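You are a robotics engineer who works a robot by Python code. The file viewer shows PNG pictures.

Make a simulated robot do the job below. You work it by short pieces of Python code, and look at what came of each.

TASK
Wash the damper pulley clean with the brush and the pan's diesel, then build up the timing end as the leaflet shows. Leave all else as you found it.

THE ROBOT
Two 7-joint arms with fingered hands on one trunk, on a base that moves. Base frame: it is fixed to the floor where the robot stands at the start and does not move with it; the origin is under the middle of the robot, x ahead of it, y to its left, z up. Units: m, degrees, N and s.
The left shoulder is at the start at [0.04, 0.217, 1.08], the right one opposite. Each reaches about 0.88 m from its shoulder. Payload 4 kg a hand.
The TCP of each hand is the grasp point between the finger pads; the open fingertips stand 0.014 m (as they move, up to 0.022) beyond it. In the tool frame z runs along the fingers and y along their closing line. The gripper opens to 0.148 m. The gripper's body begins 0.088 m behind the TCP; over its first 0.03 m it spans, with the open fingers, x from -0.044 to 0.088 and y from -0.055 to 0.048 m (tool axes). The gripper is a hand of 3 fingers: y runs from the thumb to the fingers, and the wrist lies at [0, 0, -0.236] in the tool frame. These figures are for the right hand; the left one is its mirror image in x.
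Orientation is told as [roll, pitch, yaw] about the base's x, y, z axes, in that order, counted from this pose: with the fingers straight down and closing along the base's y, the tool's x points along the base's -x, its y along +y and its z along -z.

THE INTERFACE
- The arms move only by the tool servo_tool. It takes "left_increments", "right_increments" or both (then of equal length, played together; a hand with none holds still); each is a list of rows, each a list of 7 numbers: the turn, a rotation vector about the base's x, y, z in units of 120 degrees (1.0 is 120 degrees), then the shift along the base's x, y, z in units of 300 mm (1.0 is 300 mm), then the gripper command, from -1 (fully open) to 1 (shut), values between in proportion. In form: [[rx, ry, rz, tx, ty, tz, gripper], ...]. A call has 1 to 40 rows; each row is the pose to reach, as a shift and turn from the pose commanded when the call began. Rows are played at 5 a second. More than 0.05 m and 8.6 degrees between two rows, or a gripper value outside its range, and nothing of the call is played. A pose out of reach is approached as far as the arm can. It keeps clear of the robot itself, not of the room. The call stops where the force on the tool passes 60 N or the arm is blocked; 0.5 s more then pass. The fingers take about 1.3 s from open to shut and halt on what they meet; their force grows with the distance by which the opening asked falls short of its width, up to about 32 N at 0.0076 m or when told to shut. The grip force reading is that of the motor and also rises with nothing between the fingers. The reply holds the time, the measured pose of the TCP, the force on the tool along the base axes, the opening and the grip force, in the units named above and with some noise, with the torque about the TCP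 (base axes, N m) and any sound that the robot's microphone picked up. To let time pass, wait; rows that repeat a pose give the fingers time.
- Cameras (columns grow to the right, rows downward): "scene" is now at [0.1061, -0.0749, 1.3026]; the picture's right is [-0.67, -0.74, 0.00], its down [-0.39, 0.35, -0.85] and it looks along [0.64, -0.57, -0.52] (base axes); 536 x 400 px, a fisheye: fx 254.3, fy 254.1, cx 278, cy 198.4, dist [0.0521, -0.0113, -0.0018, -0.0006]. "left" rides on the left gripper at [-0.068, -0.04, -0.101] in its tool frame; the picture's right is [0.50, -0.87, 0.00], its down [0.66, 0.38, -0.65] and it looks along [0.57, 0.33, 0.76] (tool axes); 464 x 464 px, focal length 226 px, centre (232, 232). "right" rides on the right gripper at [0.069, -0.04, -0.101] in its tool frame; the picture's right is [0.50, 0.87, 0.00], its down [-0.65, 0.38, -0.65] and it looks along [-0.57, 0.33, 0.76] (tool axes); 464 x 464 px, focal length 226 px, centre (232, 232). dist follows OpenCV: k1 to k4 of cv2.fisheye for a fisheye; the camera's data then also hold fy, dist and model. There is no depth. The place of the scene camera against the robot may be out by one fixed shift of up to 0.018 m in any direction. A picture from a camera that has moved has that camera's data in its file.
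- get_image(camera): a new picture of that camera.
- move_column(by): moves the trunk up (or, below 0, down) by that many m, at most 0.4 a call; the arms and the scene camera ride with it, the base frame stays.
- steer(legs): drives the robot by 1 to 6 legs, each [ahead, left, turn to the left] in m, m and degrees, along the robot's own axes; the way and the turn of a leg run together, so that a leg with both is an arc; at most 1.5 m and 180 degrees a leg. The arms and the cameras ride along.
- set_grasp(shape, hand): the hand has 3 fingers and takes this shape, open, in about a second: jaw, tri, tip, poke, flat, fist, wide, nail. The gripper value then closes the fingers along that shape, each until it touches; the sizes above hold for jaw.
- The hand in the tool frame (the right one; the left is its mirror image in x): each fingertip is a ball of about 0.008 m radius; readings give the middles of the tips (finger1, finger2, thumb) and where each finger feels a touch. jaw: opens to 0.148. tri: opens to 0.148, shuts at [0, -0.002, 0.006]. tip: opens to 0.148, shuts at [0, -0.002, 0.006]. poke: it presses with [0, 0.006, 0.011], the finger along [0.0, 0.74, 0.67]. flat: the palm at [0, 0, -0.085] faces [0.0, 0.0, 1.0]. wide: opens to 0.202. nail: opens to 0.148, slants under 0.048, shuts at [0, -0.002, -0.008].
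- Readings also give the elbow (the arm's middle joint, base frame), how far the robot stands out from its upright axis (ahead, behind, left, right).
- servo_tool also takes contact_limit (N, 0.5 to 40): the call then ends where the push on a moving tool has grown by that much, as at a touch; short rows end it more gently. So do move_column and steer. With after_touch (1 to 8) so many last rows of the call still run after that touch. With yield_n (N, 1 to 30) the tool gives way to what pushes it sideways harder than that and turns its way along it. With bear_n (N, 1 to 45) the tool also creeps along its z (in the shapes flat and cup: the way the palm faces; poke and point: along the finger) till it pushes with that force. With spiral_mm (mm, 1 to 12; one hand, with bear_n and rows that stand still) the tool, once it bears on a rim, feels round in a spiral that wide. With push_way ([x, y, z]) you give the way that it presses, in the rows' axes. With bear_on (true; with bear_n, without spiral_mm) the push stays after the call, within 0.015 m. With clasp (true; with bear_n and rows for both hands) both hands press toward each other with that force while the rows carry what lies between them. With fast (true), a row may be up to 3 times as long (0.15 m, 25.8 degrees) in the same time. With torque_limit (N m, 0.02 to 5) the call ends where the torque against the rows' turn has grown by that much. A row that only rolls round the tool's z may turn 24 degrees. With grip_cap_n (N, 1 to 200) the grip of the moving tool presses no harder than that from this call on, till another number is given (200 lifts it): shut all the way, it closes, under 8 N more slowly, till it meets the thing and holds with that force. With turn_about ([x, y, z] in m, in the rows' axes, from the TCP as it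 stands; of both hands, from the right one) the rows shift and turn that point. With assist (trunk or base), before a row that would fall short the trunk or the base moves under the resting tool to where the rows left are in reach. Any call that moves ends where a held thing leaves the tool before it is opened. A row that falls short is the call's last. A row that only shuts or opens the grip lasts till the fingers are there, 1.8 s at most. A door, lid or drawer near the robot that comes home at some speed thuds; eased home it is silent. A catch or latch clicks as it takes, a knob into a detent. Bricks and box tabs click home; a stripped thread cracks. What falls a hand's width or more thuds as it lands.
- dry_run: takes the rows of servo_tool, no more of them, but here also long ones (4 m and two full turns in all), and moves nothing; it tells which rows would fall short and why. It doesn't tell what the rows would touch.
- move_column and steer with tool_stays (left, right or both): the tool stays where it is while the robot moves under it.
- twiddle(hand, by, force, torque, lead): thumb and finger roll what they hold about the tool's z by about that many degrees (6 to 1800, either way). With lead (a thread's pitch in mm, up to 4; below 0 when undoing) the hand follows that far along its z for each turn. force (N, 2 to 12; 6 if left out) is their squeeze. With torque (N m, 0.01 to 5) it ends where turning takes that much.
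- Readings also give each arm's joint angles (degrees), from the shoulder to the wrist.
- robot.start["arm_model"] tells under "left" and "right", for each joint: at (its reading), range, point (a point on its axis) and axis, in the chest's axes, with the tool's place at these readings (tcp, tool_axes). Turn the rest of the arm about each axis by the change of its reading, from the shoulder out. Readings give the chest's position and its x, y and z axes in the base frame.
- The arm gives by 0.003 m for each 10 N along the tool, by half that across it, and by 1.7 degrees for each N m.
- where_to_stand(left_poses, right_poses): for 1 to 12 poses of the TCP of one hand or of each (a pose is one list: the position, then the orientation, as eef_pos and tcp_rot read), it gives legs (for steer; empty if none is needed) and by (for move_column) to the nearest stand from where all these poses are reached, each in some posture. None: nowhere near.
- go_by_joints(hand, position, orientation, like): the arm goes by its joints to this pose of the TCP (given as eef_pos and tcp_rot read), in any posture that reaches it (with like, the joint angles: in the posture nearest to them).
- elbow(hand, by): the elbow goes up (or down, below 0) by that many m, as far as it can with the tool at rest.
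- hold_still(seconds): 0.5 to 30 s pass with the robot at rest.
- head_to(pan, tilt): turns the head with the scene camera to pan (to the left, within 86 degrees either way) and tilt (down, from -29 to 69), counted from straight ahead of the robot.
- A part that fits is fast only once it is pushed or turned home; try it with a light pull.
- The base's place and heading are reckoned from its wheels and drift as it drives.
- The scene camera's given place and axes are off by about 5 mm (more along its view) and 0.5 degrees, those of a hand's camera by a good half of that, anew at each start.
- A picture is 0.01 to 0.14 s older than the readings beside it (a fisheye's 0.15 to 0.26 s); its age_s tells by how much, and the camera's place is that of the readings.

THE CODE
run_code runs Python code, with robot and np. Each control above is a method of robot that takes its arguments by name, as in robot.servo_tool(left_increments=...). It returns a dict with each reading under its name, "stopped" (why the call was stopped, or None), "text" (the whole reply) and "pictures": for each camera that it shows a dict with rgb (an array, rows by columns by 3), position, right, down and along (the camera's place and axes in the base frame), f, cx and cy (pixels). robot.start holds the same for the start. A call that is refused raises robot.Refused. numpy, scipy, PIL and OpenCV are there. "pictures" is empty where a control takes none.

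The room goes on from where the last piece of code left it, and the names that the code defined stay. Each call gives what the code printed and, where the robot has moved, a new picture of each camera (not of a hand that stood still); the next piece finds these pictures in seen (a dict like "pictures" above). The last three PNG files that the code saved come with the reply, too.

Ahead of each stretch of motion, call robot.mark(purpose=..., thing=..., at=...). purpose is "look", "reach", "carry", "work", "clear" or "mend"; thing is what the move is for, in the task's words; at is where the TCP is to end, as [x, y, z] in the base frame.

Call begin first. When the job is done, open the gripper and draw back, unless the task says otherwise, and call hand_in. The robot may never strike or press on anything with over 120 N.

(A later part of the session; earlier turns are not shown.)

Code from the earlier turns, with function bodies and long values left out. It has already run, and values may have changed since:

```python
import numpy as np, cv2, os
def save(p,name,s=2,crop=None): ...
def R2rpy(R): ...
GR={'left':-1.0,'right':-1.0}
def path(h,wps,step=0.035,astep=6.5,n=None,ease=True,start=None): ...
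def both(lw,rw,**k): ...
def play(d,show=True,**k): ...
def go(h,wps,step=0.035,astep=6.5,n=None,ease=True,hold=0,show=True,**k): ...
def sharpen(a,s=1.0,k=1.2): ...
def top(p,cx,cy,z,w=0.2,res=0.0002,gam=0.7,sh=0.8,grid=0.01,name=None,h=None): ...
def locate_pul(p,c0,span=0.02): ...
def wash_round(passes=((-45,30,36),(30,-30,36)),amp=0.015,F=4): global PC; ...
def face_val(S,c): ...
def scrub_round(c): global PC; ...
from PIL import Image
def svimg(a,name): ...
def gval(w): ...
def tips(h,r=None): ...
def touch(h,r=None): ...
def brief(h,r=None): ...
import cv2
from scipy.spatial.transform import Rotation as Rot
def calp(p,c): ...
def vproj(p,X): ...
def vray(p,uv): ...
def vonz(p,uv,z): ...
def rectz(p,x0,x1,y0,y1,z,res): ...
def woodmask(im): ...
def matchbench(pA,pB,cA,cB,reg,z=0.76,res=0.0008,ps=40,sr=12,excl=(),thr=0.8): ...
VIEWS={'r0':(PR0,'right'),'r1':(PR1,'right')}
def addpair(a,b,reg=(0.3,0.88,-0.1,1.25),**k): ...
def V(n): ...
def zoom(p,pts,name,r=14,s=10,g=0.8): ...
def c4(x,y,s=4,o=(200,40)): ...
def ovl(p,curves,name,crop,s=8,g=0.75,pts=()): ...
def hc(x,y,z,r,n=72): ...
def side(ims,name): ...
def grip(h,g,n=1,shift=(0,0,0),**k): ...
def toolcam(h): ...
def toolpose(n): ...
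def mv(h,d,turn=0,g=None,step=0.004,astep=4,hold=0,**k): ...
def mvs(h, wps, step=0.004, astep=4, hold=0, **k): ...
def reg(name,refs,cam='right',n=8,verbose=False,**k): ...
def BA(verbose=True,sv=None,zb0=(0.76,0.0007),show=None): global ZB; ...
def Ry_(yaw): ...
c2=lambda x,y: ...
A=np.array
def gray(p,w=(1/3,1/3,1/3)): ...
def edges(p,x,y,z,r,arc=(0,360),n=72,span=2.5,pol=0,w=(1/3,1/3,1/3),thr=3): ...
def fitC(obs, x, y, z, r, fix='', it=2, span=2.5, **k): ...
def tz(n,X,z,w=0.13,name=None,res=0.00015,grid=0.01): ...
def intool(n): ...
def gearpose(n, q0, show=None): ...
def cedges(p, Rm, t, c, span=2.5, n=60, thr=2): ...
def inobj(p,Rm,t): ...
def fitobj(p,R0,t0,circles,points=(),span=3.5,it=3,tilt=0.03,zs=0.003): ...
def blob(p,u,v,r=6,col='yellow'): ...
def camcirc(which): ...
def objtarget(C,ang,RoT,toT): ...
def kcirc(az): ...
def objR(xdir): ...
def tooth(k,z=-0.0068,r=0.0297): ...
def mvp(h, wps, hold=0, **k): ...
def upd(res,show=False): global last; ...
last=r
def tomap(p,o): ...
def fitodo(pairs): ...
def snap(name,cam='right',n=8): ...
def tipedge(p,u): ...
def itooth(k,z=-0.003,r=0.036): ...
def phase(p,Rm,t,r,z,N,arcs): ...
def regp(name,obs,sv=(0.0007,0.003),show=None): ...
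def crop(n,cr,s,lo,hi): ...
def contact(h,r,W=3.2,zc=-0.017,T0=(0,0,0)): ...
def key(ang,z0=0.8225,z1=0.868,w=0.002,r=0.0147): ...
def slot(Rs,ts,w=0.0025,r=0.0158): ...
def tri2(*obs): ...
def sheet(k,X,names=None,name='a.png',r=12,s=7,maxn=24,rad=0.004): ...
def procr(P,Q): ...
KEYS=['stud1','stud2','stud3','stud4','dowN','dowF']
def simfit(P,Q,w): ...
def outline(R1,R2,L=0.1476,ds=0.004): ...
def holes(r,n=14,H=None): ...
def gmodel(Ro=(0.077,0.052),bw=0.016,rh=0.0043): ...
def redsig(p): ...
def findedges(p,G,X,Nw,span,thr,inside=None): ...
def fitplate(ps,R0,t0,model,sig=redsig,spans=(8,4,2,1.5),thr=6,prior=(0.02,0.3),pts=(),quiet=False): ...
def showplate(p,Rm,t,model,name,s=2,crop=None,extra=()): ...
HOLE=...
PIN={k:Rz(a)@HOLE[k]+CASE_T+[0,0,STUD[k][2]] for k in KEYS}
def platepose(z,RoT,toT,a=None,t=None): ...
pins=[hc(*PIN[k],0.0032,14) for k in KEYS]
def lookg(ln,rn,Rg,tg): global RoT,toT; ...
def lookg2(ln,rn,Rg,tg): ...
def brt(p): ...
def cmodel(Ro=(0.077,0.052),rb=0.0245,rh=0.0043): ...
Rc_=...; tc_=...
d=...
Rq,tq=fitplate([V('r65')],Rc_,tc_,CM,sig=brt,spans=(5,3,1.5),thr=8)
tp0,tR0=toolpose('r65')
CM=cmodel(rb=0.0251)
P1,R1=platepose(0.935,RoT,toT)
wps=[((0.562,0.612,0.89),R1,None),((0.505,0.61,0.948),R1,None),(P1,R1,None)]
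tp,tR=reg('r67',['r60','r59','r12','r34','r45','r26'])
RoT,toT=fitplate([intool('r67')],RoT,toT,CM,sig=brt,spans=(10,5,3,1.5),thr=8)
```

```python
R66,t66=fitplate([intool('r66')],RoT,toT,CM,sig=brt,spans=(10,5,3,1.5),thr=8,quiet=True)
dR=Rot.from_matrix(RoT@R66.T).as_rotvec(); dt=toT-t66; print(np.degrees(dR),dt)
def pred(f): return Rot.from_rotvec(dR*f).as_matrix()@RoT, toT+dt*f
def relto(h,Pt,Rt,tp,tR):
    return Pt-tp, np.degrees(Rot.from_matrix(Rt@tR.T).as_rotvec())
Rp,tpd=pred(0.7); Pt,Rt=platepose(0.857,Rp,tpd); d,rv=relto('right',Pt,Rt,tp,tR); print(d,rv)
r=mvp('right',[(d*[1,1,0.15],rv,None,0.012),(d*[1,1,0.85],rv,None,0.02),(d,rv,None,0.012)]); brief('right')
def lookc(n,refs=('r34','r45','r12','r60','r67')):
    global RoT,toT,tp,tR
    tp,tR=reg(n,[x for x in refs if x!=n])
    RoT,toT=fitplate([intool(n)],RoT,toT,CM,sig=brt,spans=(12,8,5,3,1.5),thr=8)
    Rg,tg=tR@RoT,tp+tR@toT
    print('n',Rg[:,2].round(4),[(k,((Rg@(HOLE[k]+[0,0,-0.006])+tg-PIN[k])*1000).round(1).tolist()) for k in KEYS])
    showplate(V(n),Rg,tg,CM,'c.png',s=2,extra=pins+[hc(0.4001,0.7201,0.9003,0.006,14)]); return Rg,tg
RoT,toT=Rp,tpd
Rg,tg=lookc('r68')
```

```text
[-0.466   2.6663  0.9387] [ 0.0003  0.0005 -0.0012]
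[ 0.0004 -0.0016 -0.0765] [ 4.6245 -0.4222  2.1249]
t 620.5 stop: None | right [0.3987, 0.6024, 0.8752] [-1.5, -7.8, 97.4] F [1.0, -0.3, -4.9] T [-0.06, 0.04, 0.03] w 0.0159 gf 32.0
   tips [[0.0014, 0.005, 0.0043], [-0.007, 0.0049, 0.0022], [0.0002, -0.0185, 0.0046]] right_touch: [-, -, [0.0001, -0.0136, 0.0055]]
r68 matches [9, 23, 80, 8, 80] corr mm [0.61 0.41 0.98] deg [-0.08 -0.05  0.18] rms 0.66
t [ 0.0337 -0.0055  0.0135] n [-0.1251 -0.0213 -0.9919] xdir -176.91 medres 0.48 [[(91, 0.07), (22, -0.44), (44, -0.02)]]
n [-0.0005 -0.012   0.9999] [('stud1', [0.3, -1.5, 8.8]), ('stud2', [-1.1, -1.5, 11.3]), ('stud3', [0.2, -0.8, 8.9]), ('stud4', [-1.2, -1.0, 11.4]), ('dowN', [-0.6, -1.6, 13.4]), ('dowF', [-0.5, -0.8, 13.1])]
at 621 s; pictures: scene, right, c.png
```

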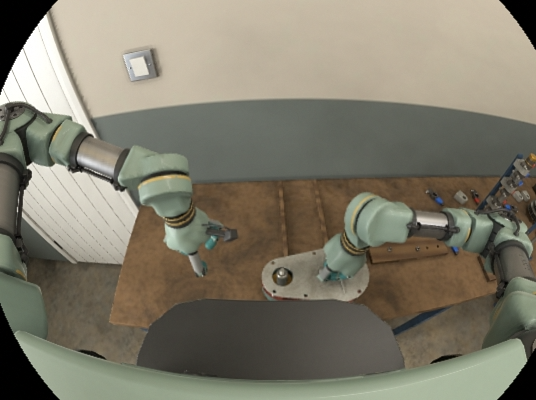

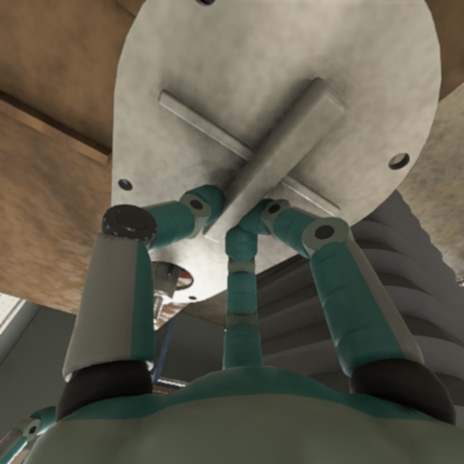

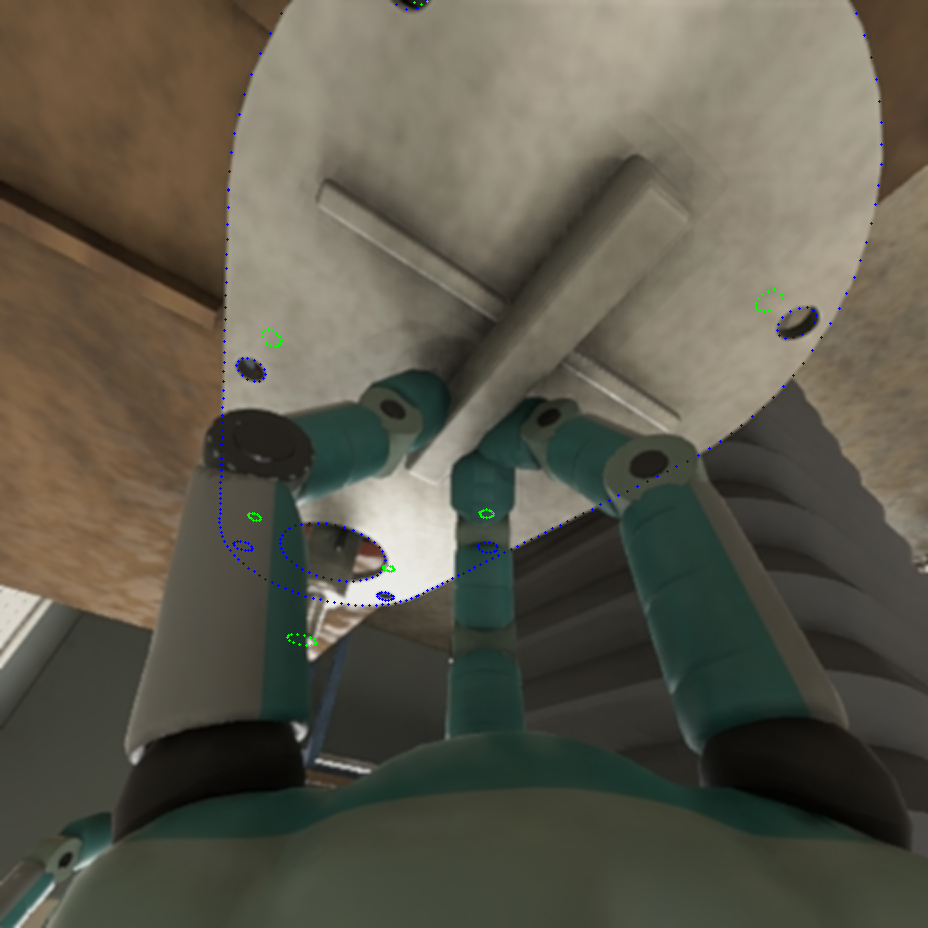

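```python
robot.mark(purpose='work',thing='timing cover',at=[0.399,0.6036,0.852])
r=mvp('right',[((0.0003,0.0012,-0.003),(0,0,-0.4),None,0.003),((0.0003,0.0012,-0.027),(0,0,-0.4),None,0.003)],contact_limit=4); brief('right')
Rg,tg=lookc('r69')
```

```text
t 622.8 stop: stopped in row 9 (right hand): the force on the tool changed by as much as was asked; the commanded pose now lies on the row's line, as far along as the tool got | right [0.4002, 0.603, 0.8606] [-1.6, -8.1, 97.3] F [-2.4, -4.0, 9.0] T [-0.09, 0.0, -0.01] w 0.013 gf 32.2
   tips [[-0.0109, 0.0017, -0.0032], [-0.0084, -0.0081, -0.0026], [-0.0003, -0.0044, -0.0003]] right no touch
   | stopped in row 9 (right hand): the force on the tool changed by as much as was asked; the commanded pose now lies on the row's line, as far along as the tool got
r69 matches [7, 13, 80, 10, 80] corr mm [ 0.18  0.25 -0.17] deg [-0.06 -0.23  0.14] rms 0.6
t [ 0.035  -0.0054  0.0217] n [-0.1349 -0.0324 -0.9903] xdir -176.49 medres 0.5 [[(106, 0.03), (13, -0.44), (44, -0.17)]]
n [ 0.0037 -0.0022  1.    ] [('stud1', [-0.5, 0.4, -14.3]), ('stud2', [-0.3, 0.3, -13.8]), ('stud3', [-0.4, 0.3, -14.7]), ('stud4', [-0.3, 0.3, -14.1]), ('dowN', [-0.3, 0.4, -11.0]), ('dowF', [-0.4, 0.3, -11.5])]
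at 623 s; pictures: scene, right, c.png
```

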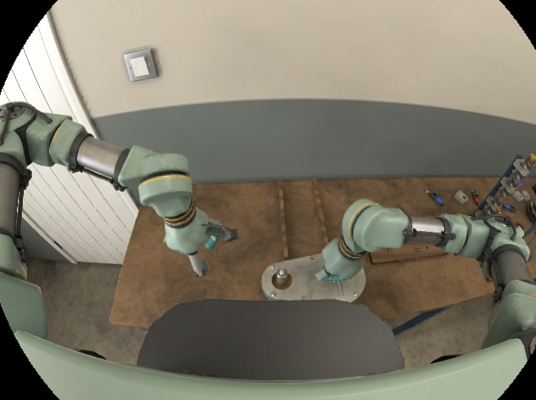

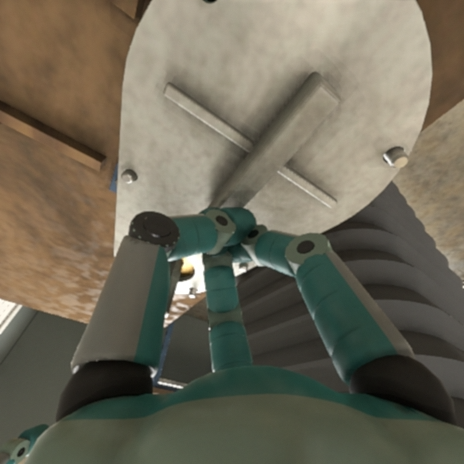

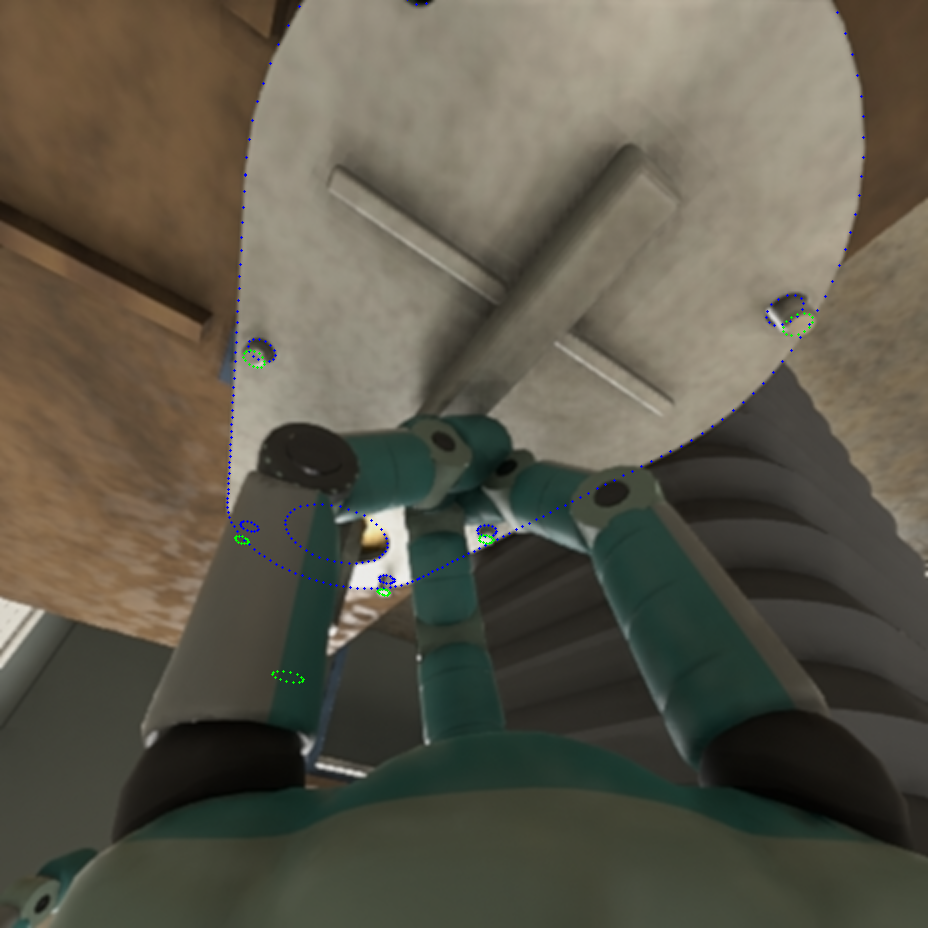

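```python
NUT={'A':(0.5147,0.380),'B':(0.512,0.278),'C':(0.567,0.211),'D':(0.594,0.227)}
rows=[]
for k,vs in [('A',['r59','r41','r35']),('B',['r36','r37','r35']),('C',['r35','r0','r1']),('D',['r35','r0','r1'])]:
    ims=[]
    for v in vs:
        im=top(V(v),*NUT[k],0.7815,w=0.03,res=0.0001,gam=0.8,sh=1.0,grid=0.005); cv2.putText(im,k+' '+v,(120,290),0,0.6,(0,255,255),1); ims.append(im)
    rows.append(np.hstack(ims))
Image.fromarray(np.vstack([np.hstack(rows[:2]),np.hstack(rows[2:])])).save('c.png')
```

```text
at 623 s; pictures: c.png
```

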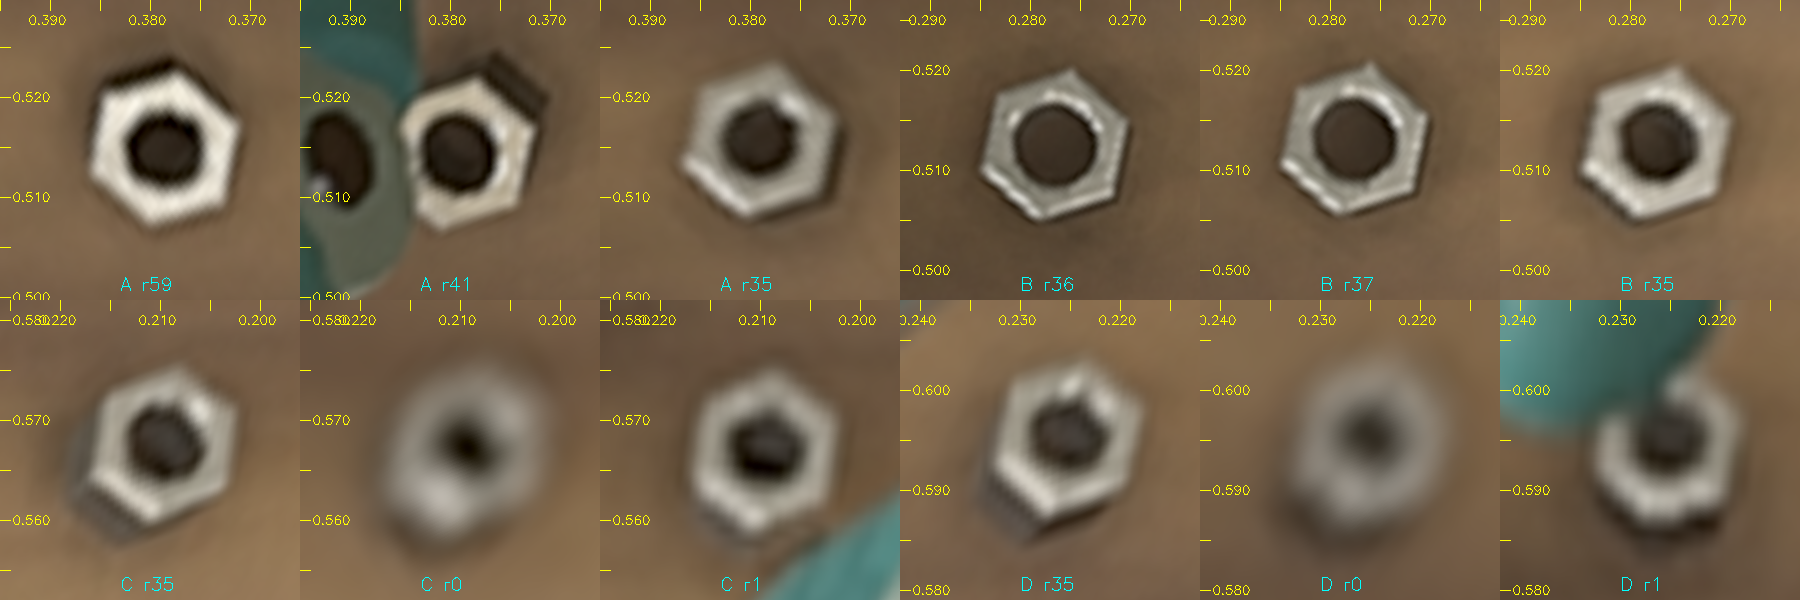

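```python
NUT={'A':(0.5153,0.3788),'B':(0.5128,0.2775),'C':(0.5672,0.2095),'D':(0.5945,0.2252)}
robot.mark(purpose='clear',thing='timing cover',at=[0.41,0.59,0.895])
r=go('right',[((0.400,0.603,0.875),None,gval(0.03)),((0.415,0.58,0.90),[0,-4,90],gval(0.08))],step=0.02,ease=False,show=False)
robot.mark(purpose='reach',thing='cover nut',at=[0.5148,0.3785,0.775])
r=go('right',[((0.49,0.43,0.885),[0,0,58],-1),((0.5148,0.3785,0.85),[0,0,50],-1)],step=0.04,astep=7.5,show=False); brief('right')
r=upd(robot.set_grasp(shape='nail',hand='right')); GR['right']=-1
r=go('right',[((0.5148,0.3785,0.815),[0,0,50],gval(0.04)),((0.5148,0.3785,0.79),[0,0,50],gval(0.025))],step=0.012,show=False); brief('right')
tp,tR=reg('r70',['r59','r35','r41','r14','r0']); print(tp,R2rpy(tR))
def nutfit(n,xy,z=0.7815,show='c.png'):
    p=V(n); q,m,e=fitC([(p,(0,360))],*xy,z,0.0037,fix='z',span=4,pol=1,it=3); tp,tR=toolpose(n)
    im=top(p,*xy,z,w=0.04,res=0.0001,gam=0.8,sh=0.6,grid=0.005)
    f=lambda X:(int((xy[1]+0.02-X[1])/0.0001),int((xy[0]+0.02-X[0])/0.0001))
    cv2.circle(im,f(q),int(q[3]/0.0001),(255,0,0),1); cv2.drawMarker(im,f(tp),(0,255,255),cv2.MARKER_CROSS,12,1)
    if show: Image.fromarray(im).save(show)
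    print('nut',q.round(4),m,e,'minus tool',((q[:2]-tp[:2])*1000).round(1)); return q
q=nutfit('r70',NUT['A'])
```

```text
t 627.4 stop: None | right [0.5144, 0.3809, 0.8519] [0.0, 0.0, 49.8] F [0.6, -1.4, 0.7] T [0.02, 0.0, 0.0] w 0.1477 gf 0.1
   tips [[0.0708, 0.0409, 0.0058], [-0.0716, 0.0415, 0.0059], [-0.0007, -0.0813, 0.006]] right no touch
t 630.4 stop: None | right [0.5157, 0.3763, 0.7899] [0.0, 0.0, 49.8] F [0.0, -0.3, 0.3] T [0.02, 0.01, 0.02] w 0.0404 gf 0.1
   tips [[0.0198, 0.0113, -0.0081], [-0.0188, 0.0108, -0.0073], [0.0, -0.0271, -0.0081]] right no touch
r70 matches [17, 22, 14, 12, 4] corr mm [0.71 1.71 0.6 ] deg [-0.03 -0.05  0.07] rms 1.03
[0.5158 0.3786 0.7895] [ 0.0328  0.1408 49.8896]
nut [0.5151 0.3796 0.7815 0.004 ] [65] 0.07 minus tool [-0.7  1.1]
at 631 s; pictures: scene, right, c.png
```

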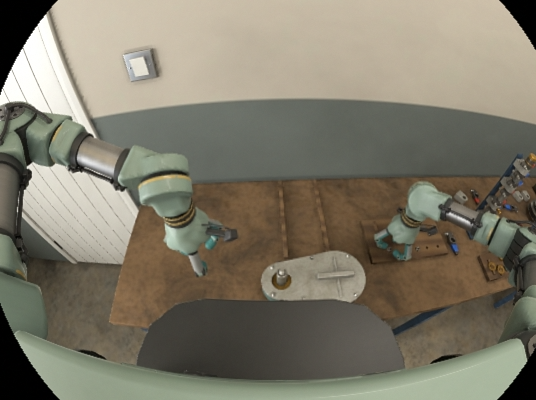

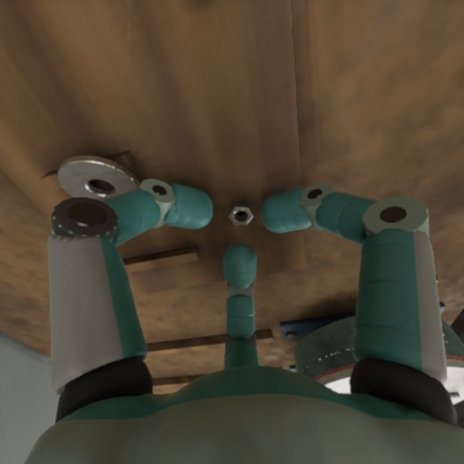

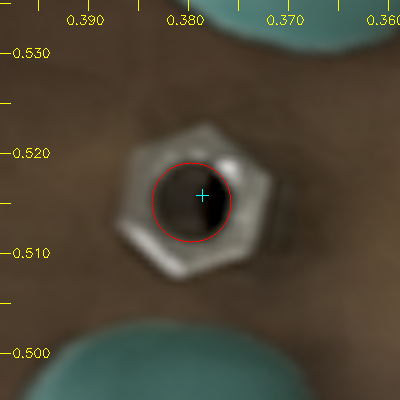

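```python
def nailpick(h,d,dz,cap=8,w=None):
    g=None if w is None else gval(w)
    r=mvs(h,[((d[0],d[1],-dz+0.005),0,g,0.006),((d[0],d[1],-dz-0.005),0,None,0.003)],contact_limit=3); brief(h)
    if not r['stopped']: return False
    r=robot.servo_tool(**{h+'_increments':[[0,0,0,0,0,0,1]]*3},bear_n=3,grip_cap_n=cap); GR[h]=1; upd(r); brief(h); return True
ok=nailpick('right',(-0.0007,0.0011),0.0145)
if ok:
    robot.mark(purpose='carry',thing='cover nut',at=[0.4678,0.537,0.842])
    r=mvs('right',[((0,0,0.016),0,None,0.008)]); brief('right')
    snap('r71','right'); ovl(intool('r71'),[hc(0,0,-0.0065,0.004),hc(0,0,0,0.004)],'c.png',(200,200,280,280),s=10)
```

```text
t 632.3 stop: stopped in row 6 (right hand): the force on the tool changed by as much as was asked; the commanded pose now lies on the row's line, as far along as the tool got | right [0.515, 0.3773, 0.7753] [0.0, 0.1, 49.8] F [0.5, 0.6, 0.4] T [-0.01, 0.02, -0.05] w 0.0249 gf 0.1
   tips [[0.0171, 0.0104, -0.0086], [-0.0177, 0.0104, -0.0081], [0.0006, -0.02, -0.0072]] right_touch: [[0.0156, 0.0061, 0.0002], -, -]
   | stopped in row 6 (right hand): the force on the tool changed by as much as was asked; the commanded pose now lies on the row's line, as far along as the tool got
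t 633.8 stop: None | right [0.5154, 0.3781, 0.7753] [0.0, 0.0, 49.8] F [-0.1, -0.4, 1.3] T [0.02, -0.01, 0.01] w 0.0108 gf 8.0
   tips [[0.0095, 0.0061, -0.0093], [-0.0106, 0.0062, -0.0091], [-0.0001, -0.012, -0.0085]] right_touch: [[0.0058, 0.003, -0.0069], [-0.0055, 0.0025, -0.0075], [0.0, -0.0069, -0.0074]]
t 634.7 stop: None | right [0.5141, 0.3785, 0.79] [0.0, 0.0, 49.8] F [-0.3, 1.0, 0.3] T [-0.04, 0.0, 0.02] w 0.0103 gf 8.2
   tips [[0.0095, 0.0061, -0.0093], [-0.0106, 0.0062, -0.0091], [-0.0001, -0.012, -0.0085]] right_touch: [[0.0055, 0.0028, -0.0056], [-0.0062, 0.0027, -0.0059], [0.0002, -0.0075, -0.007]]
at 635 s; pictures: scene, right, c.png
```

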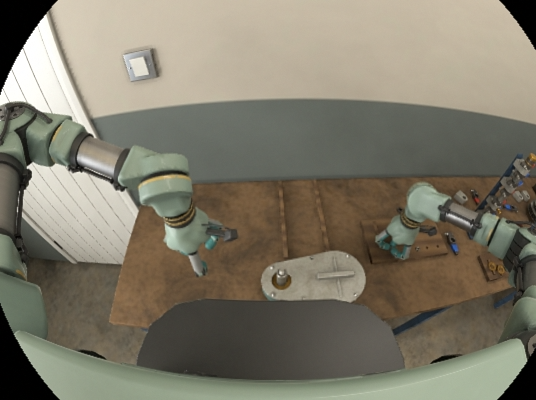

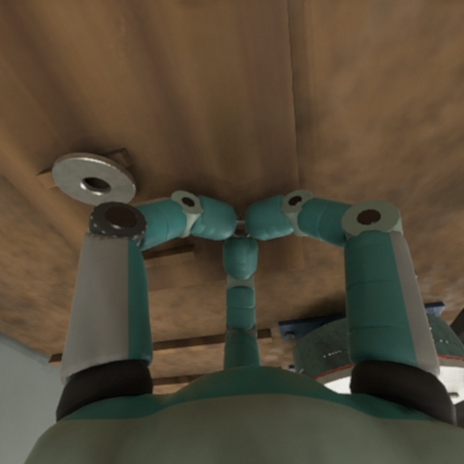

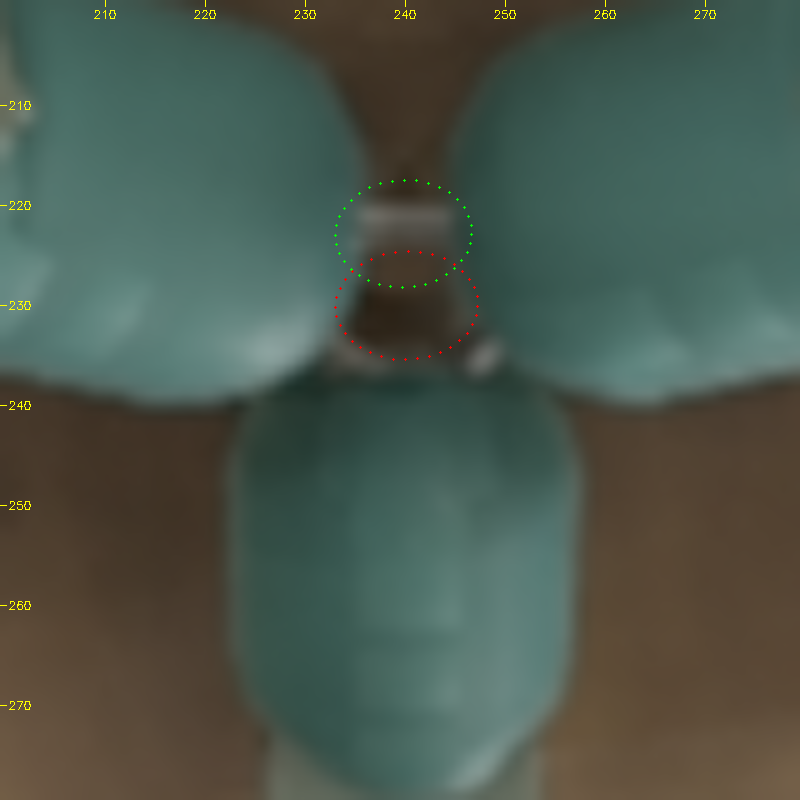

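```python
X=PIN['stud3']; print(X)
r=go('right',[((0.505,0.41,0.845),[0,0,54],None),((0.475,0.51,0.872),[0,0,67],None),((X[0]-0.0005,X[1]-0.001,0.863),[0,0,70],None),((X[0]-0.0005,X[1]-0.001,0.853),[0,0,70],None)],step=0.025,show=False); brief('right')
tp,tR=reg('r72',['r59','r60','r12','r19','r14']); print(tp,R2rpy(tR))
def studfit(n,X,r0=0.0032,show='c.png',arc=(0,360)):
    p=V(n); tp,tR=toolpose(n)
    q,m,e=fitC([(p,arc)],X[0],X[1],X[2],r0,fix='zr',span=3,it=3)
    ovl(p,[hc(*X,r0,20),hc(*q,20),hc(X[0],X[1],0.8337,0.0044,20)],show,(205,180,275,250),s=12,g=1.0,pts=[tp+tR@A([0,0,tp[2]-X[2]])])
    print('stud',q.round(4),m,e,'map minus axis',((X[:2]-(tp+tR@A([0,0,0]))[:2])*1000).round(1),'fit minus axis',((q[:2]-tp[:2])*1000).round(1)); return q
q=studfit('r72',X)
```

```text
[0.468  0.5371 0.842 ]
t 637.9 stop: None | right [0.4676, 0.5364, 0.8533] [0.3, 0.1, 70.3] F [-0.4, -1.0, 0.2] T [-0.02, -0.02, 0.0] w 0.0102 gf 8.3
   tips [[0.0095, 0.0061, -0.0093], [-0.0106, 0.0062, -0.0091], [-0.0001, -0.012, -0.0085]] right_touch: [[0.0063, 0.0027, -0.0047], [-0.0061, 0.0032, -0.0033], [0.0004, -0.0067, -0.004]]
r72 matches [38, 57, 80, 80, 40] corr mm [-0.2  -0.35  0.19] deg [-0.05  0.03 -0.03] rms 0.99
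[0.4685 0.5387 0.8546] [ 0.1915  0.109  70.2391]
stud [0.4685 0.5373 0.842  0.0032] [51] 0.14 map minus axis [-0.5 -1.6] fit minus axis [-0.1 -1.4]
at 638 s; pictures: scene, right, c.png
```

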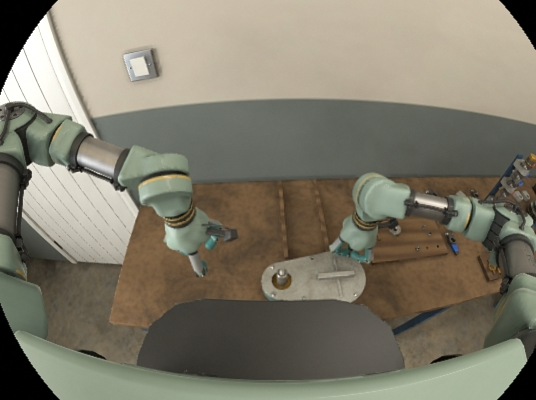

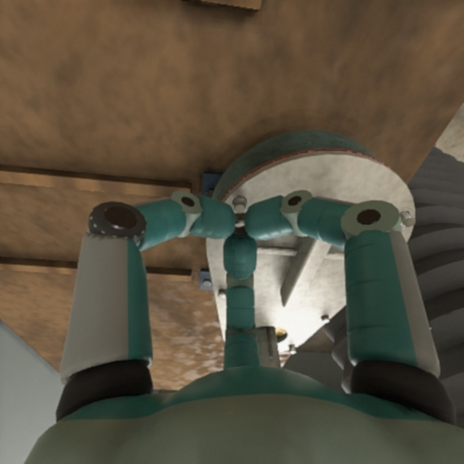

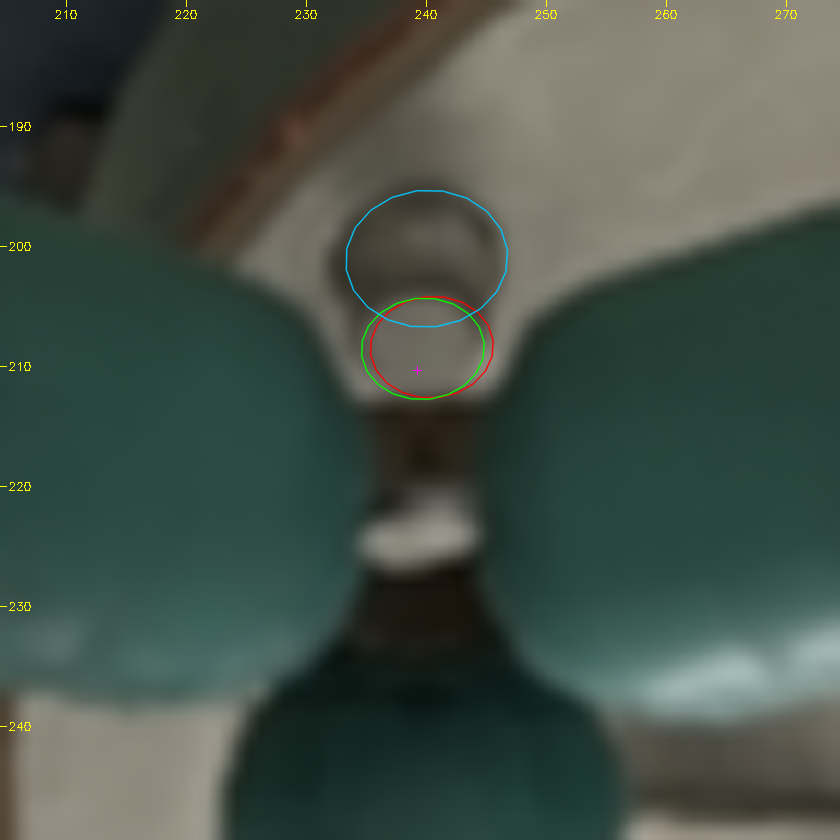

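```python
X1=PIN['stud1']; ims=[]
for n,X_ in [('l25',X1),('r20',X1),('r13',PIN['stud3']),('r57',A([0.4001,0.7201,0.9003]))]:
    p=V(n); d=p['position']-X_; d[2]=0; d/=np.linalg.norm(d); s=np.cross([0,0,1],d); r0=0.0036 if n!='r57' else 0.0055
    H=0.016 if n!='r57' else 0.022
    zz=X_[2]-np.arange(0,H,0.00004); aa=np.radians(np.linspace(-75,75,240))
    G=X_[None,None,:]*[1,1,0]+r0*(np.cos(aa)[None,:,None]*d+np.sin(aa)[None,:,None]*s)+zz[:,None,None]*A([0,0,1])
    uv=vproj(p,G.reshape(-1,3)).reshape(len(zz),len(aa),2).astype(np.float32)
    im=cv2.remap(sharpen(np.asarray(p['rgb']),1.0,1.5).astype(np.float32),uv[...,0],uv[...,1],cv2.INTER_CUBIC).clip(0,255).astype(np.uint8).copy()
    for k in range(int(H*1000)): cv2.line(im,(0,k*25),(8 if k%5 else 16,k*25),(255,255,0),1)
    ims.append(im)
side(ims,'c.png')
```

```text
at 638 s; pictures: c.png
```

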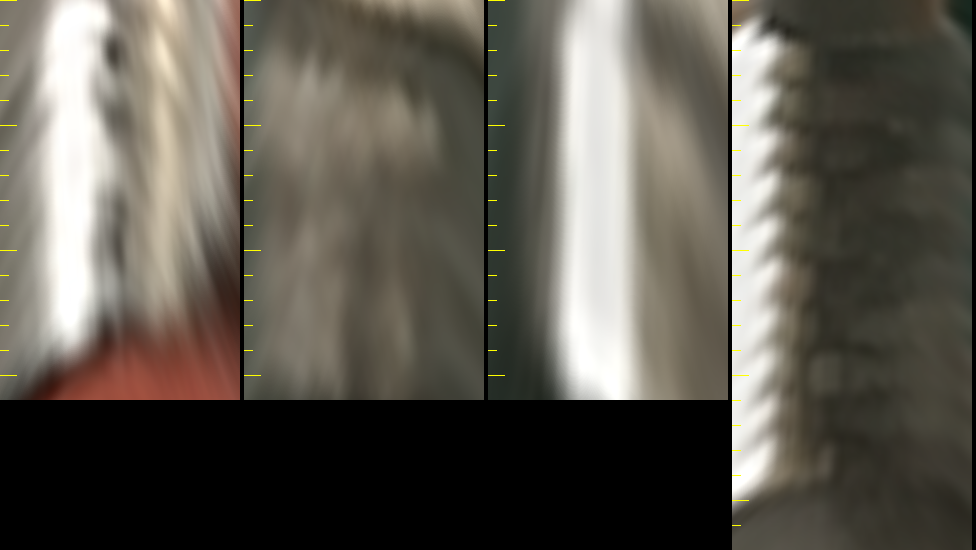

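```python
robot.mark(purpose='work',thing='cover nut',at=[0.4675,0.535,0.834])
r=mvs('right',[((-0.0001,-0.0014,-0.007),0,None,0.004),((-0.0001,-0.0014,-0.017),0,None,0.002)],contact_limit=2.5); brief('right')
snap('r73','right'); a=ovl(intool('r73'),[hc(0,0,-0.0065,0.004,20)],None,(205,190,275,260),s=10,g=0.8)
r=upd(robot.twiddle(hand='right',by=720,force=6,lead=1.25)); brief('right')
snap('r74','right'); b=ovl(intool('r74'),[hc(0,0,-0.0065,0.004,20)],None,(205,190,275,260),s=10,g=0.8); side([a,b],'c.png')
```

```text
t 639.6 stop: stopped in row 6 (right hand): the force on the tool changed by as much as was asked; the commanded pose now lies on the row's line, as far along as the tool got | right [0.4684, 0.5357, 0.8425] [0.3, 0.1, 70.3] F [0.2, -0.1, 0.9] T [-0.01, 0.01, -0.01] w 0.0103 gf 7.9
   tips [[0.01, 0.0051, -0.0091], [-0.0102, 0.0051, -0.0092], [-0.0001, -0.0127, -0.0093]] right_touch: [[0.006, 0.0025, -0.0034], [-0.0063, 0.0021, -0.0025], [-0.0003, -0.0066, -0.0045]]
   | stopped in row 6 (right hand): the force on the tool changed by as much as was asked; the commanded pose now lies on the row's line, as far along as the tool got
t 679.9 stop: None | right [0.4686, 0.5356, 0.8419] [-0.6, -0.2, -109.7] F [0.3, 0.2, 0.8] T [-0.03, -0.01, 0.02] w 0.0174 gf 0.0
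   tips [[0.0147, 0.0081, -0.008], [-0.0145, 0.0081, -0.0068], [-0.0001, -0.017, -0.0078]] right no touch
   | fingers rolled: 720.0
   | strokes: 5
at 680 s; pictures: scene, right, c.png
```

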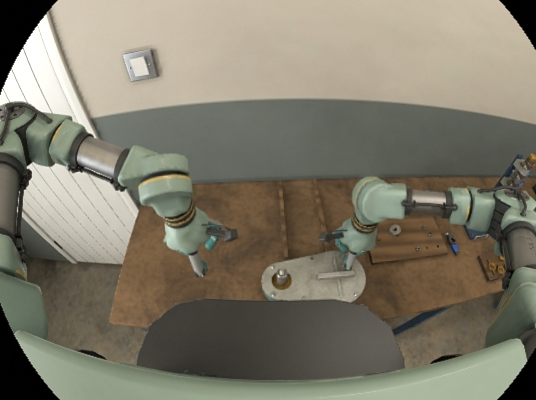

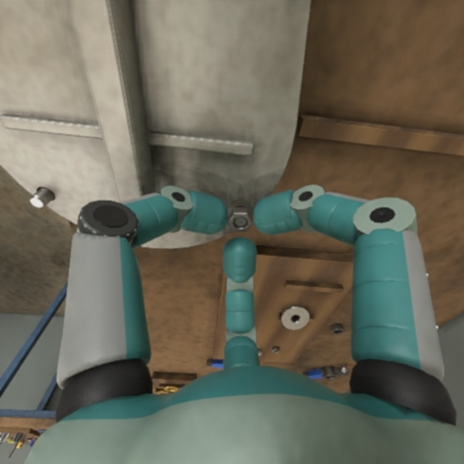

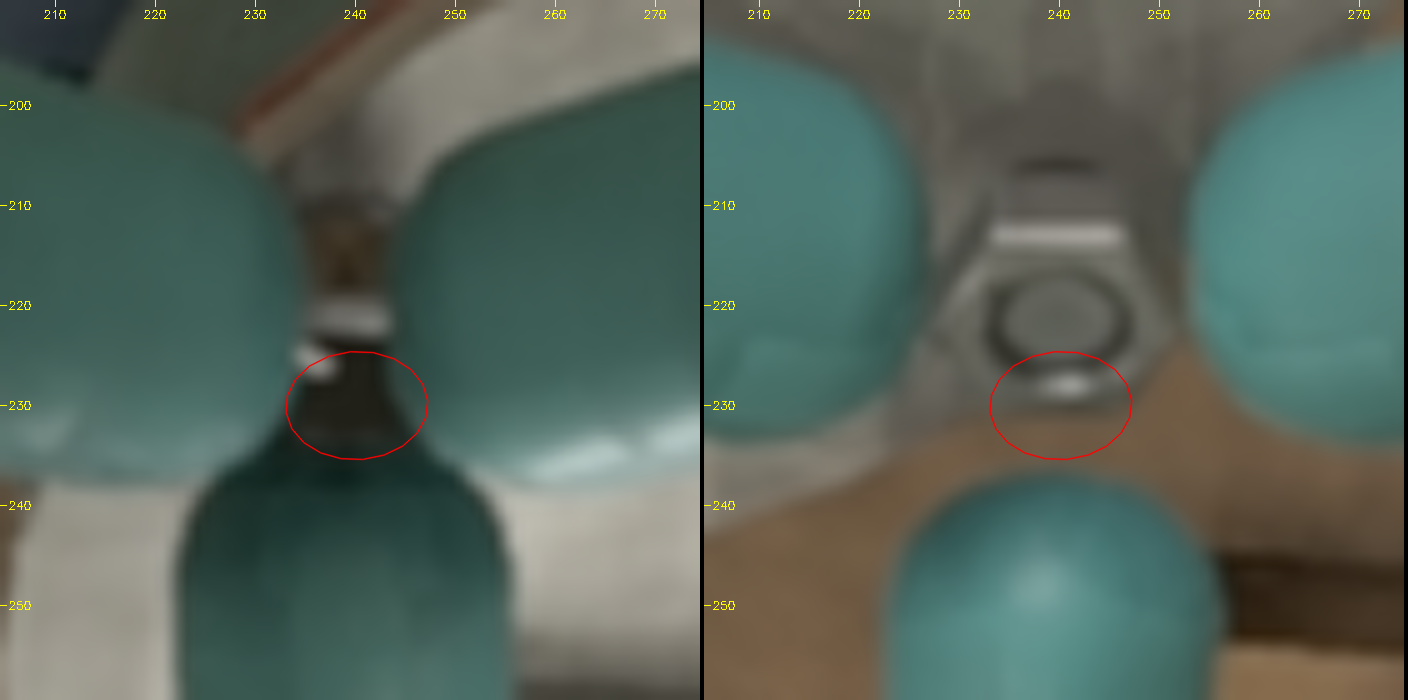

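```python
print(last['text'])
tp,tR=reg('r74',['r59','r35','r41','r14','r70','r60']); print(tp,R2rpy(tR))
p=V('r74')
def hexa(x,y,z,af,ang):
    a=np.radians(ang+30+60*np.arange(7)); R=af/2/np.cos(np.pi/6); return np.stack([x+R*np.cos(a),y+R*np.sin(a),np.full(7,z)],1)
q,m,e=fitC([(p,(0,360))],0.4683,0.5372,0.842,0.0032,fix='zr',span=2,it=3,pol=-1); print(q,m,e)
ims=[]
for zt in [0.8402,0.8425]:
    ims.append(ovl(p,[hexa(q[0],q[1],zt,0.013,100.3),hexa(q[0],q[1],zt-0.0065,0.013,100.3),hc(q[0],q[1],0.8337,0.0044,20)],None,(218,195,262,240),s=14,g=0.8))
ims.append(ovl(p,[],None,(218,195,262,240),s=14,g=0.8))
side(ims,'c.png')
```

```text
t: 679.9
left_eef_pos: [0.4018, 0.9009, 0.9594]
left_tcp_rot: [0.2, -0.1, -70.3]
left_ft_force: [0.3, -0.3, 0.2]
left_mean force: [-0.13, 0.35, 0.23]
left_ft_torque: [-0.01, -0.02, 0.01]
left_gripper_width: 0.0381
left_gripper_force: 0.1
left_shape: nail
left_fingertips: [[-0.024, 0.0144, -0.0081], [0.0241, 0.0143, -0.0086], [-0.0002, -0.0278, -0.0079]]
left_joint angles: [102.4, 35.9, -122.3, 132.1, -121.4, 76.5, -87.1]
left_elbow: [0.3845, 1.1516, 1.3198]
right_eef_pos: [0.4686, 0.5356, 0.8419]
right_tcp_rot: [-0.6, -0.2, -109.7]
right_ft_force: [0.3, 0.2, 0.8]
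right_mean force: [-0.12, 0.17, -0.5]
right_ft_torque: [-0.03, -0.01, 0.02]
right_gripper_width: 0.0174
right_gripper_force: 0.0
right_shape: nail
right_fingertips: [[0.0147, 0.0081, -0.008], [-0.0145, 0.0081, -0.0068], [-0.0001, -0.017, -0.0078]]
right_joint angles: [68.8, 43.9, -97.6, 110.6, 94.1, -89.7, 117.8]
right_elbow: [0.358, 0.2926, 1.1625]
trunk travel left (down, up): [-0.439, 0.067]
robot x, y, heading: [0.0476, 0.7331, 0.8]
stands out: [0.48, 0.276, 0.486, 0.516]
chest position: [0.0516, 0.7371, 1.2688]
chest axes: [[0.9999, 0.0151, -0.0043], [-0.0151, 0.9999, 0.0002], [0.0043, -0.0002, 1.0]]
head pan, tilt: [0.0, 50.0]
stops so far: 1
fingers rolled: 720.0
strokes: 5
r74 matches [22, 3, 0, 38, 18, 0] corr mm [ 0.34 -0.54  1.49] deg [-0.02 -0.06  0.01] rms 0.73
[0.4688 0.5349 0.842 ] [  -0.666    -0.1234 -109.7928]
[0.4686 0.5362 0.842  0.0032] [72] 0.32
at 680 s; pictures: c.png
```

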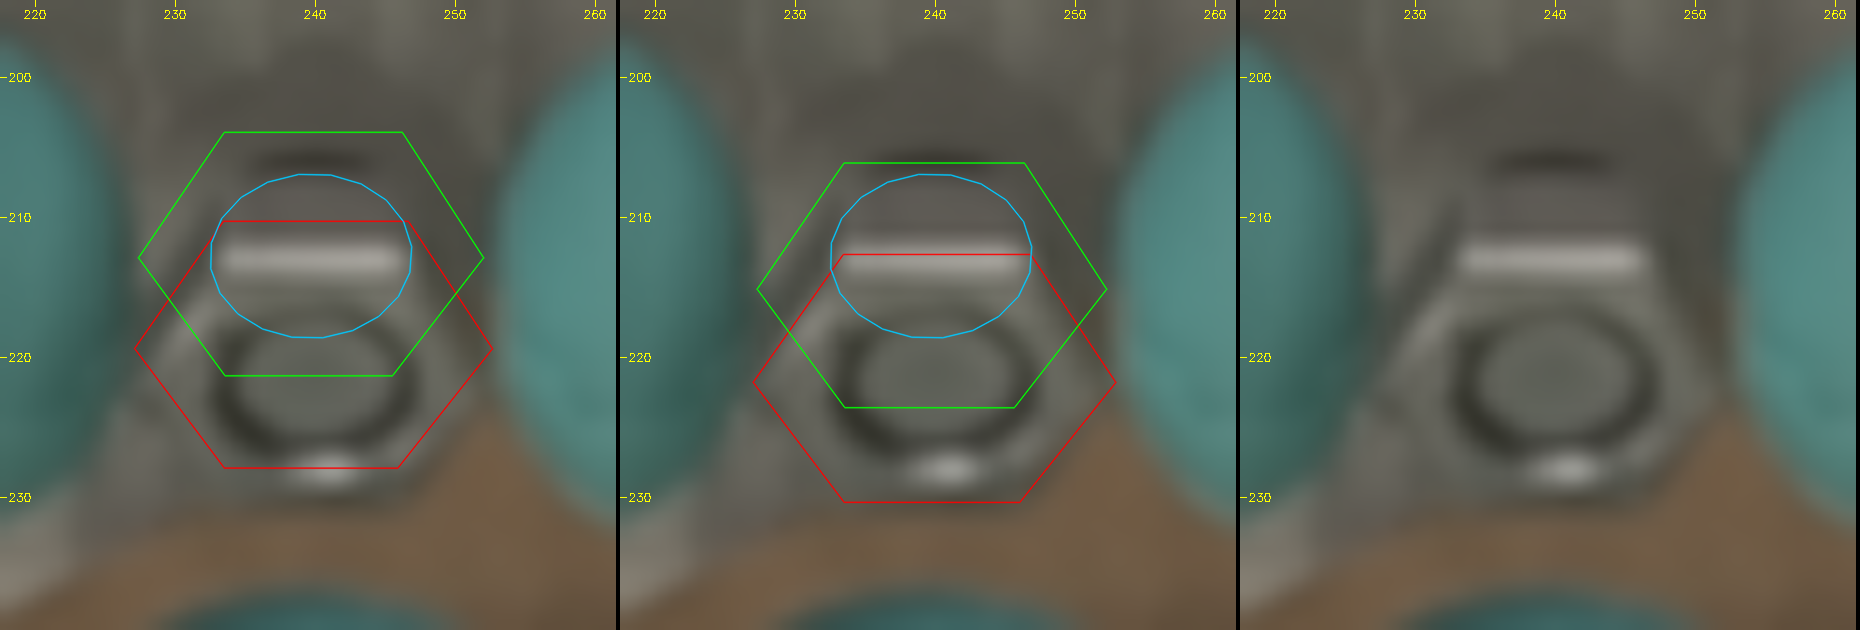

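```python
def fingerpt(n,uv,ang,off):
    p=intool(n); d=vray(p,A([uv],float))[0]; o=A(p['position']); e=A([np.cos(np.radians(ang)),np.sin(np.radians(ang)),0]); nrm=A([-e[1],e[0],0]); nrm*=np.sign(nrm@o)
    s=(off-o@nrm)/(d@nrm); X=o+s*d; return round(float(X@e),4),round(float(X[2]),4)
for n,pts in [('r71',[(188,202),(122,219)]),('r74',[(176,198),(111,218)]),('r52',[(159,188),(91,214)])]:
    print(n,[fingerpt(n,uv,-90,0.0095) for uv in pts])
for n,pts in [('r71',[(293,202),(367,217)]),('r74',[(306,197),(382,215)])]:
    print(n,[fingerpt(n,uv,30,0.0095) for uv in pts])
save(VIEWS['r71'][0],'c.png',4,crop=(60,170,420,400))
```

```text
r71 [(0.034, -0.016), (0.0542, -0.0419)]
r74 [(0.0396, -0.017), (0.0573, -0.0433)]
r52 [(0.0478, -0.0153), (0.0628, -0.0448)]
r71 [(0.0328, -0.0156), (0.054, -0.0413)]
r74 [(0.0388, -0.0162), (0.058, -0.0429)]
at 680 s; pictures: c.png
```

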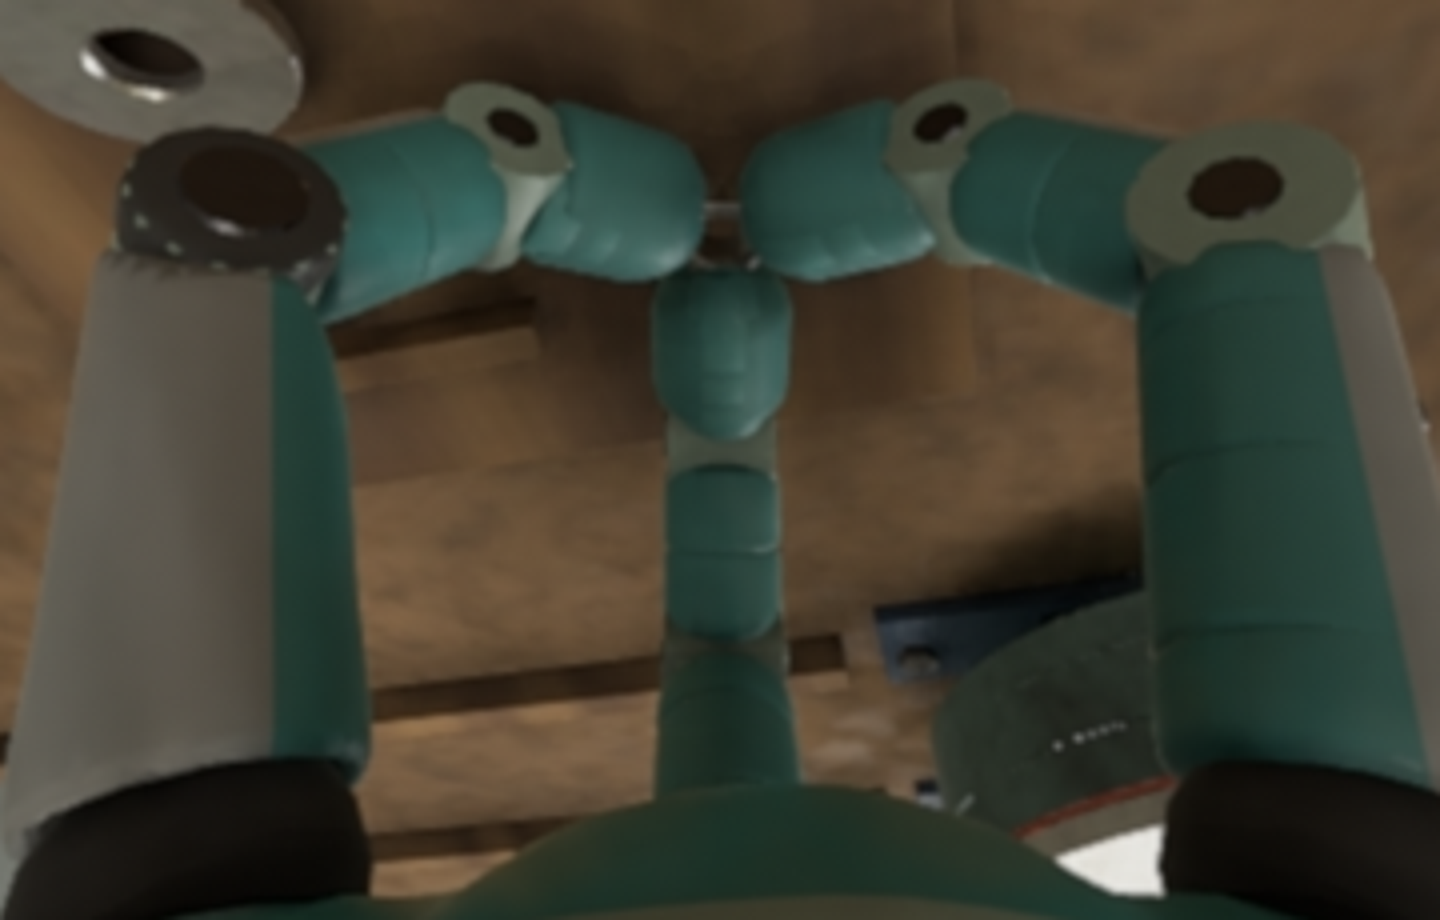

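```python
def roll(h,deg,g=None,per=18,hold=0,**k):
    n=max(1,int(np.ceil(abs(deg)/per))); g0=GR[h]; g=g0 if g is None else g
    rows=[[0,0,deg/120*(i+1)/n,0,0,0,g] for i in range(n)]; rows+=[rows[-1]]*hold
    r=robot.servo_tool(**{h+'_increments':rows},**k); GR[h]=g; return upd(r)
GR['right']=gval(0.0185)
r=roll('right',180,per=22.5); brief('right')
tp,tR=reg('r75',['r72','r59','r60','r12','r19']); print(tp,R2rpy(tR))
p=V('r75'); q,m,e=fitC([(p,(0,360))],0.4683,0.5372,0.842,0.0032,fix='zr',span=2,it=3); print(q,m,e,(q[:2]-tp[:2])*1000)
ovl(p,[hexa(q[0],q[1],0.8423,0.013,100.3),hc(q[0],q[1],0.8337,0.0044,20)],'c.png',(218,195,262,240),s=14,g=0.8)
```

```text
t 682.1 stop: None | right [0.4681, 0.5358, 0.8416] [-0.3, 0.1, 70.0] F [-0.9, 0.3, 0.1] T [0.04, 0.01, -0.01] w 0.0174 gf 0.0
   tips [[0.0147, 0.0081, -0.008], [-0.0145, 0.0081, -0.0068], [-0.0001, -0.017, -0.0078]] right no touch
r75 matches [80, 36, 46, 80, 80] corr mm [-0.1   0.07 -0.24] deg [-0.12  0.03  0.09] rms 0.72
[0.4681 0.5375 0.8418] [-0.3994  0.0647 69.997 ]
[0.4689 0.5367 0.842  0.0032] [62] 0.15 [ 0.713  -0.7923]
at 682 s; pictures: scene, right, c.png
```

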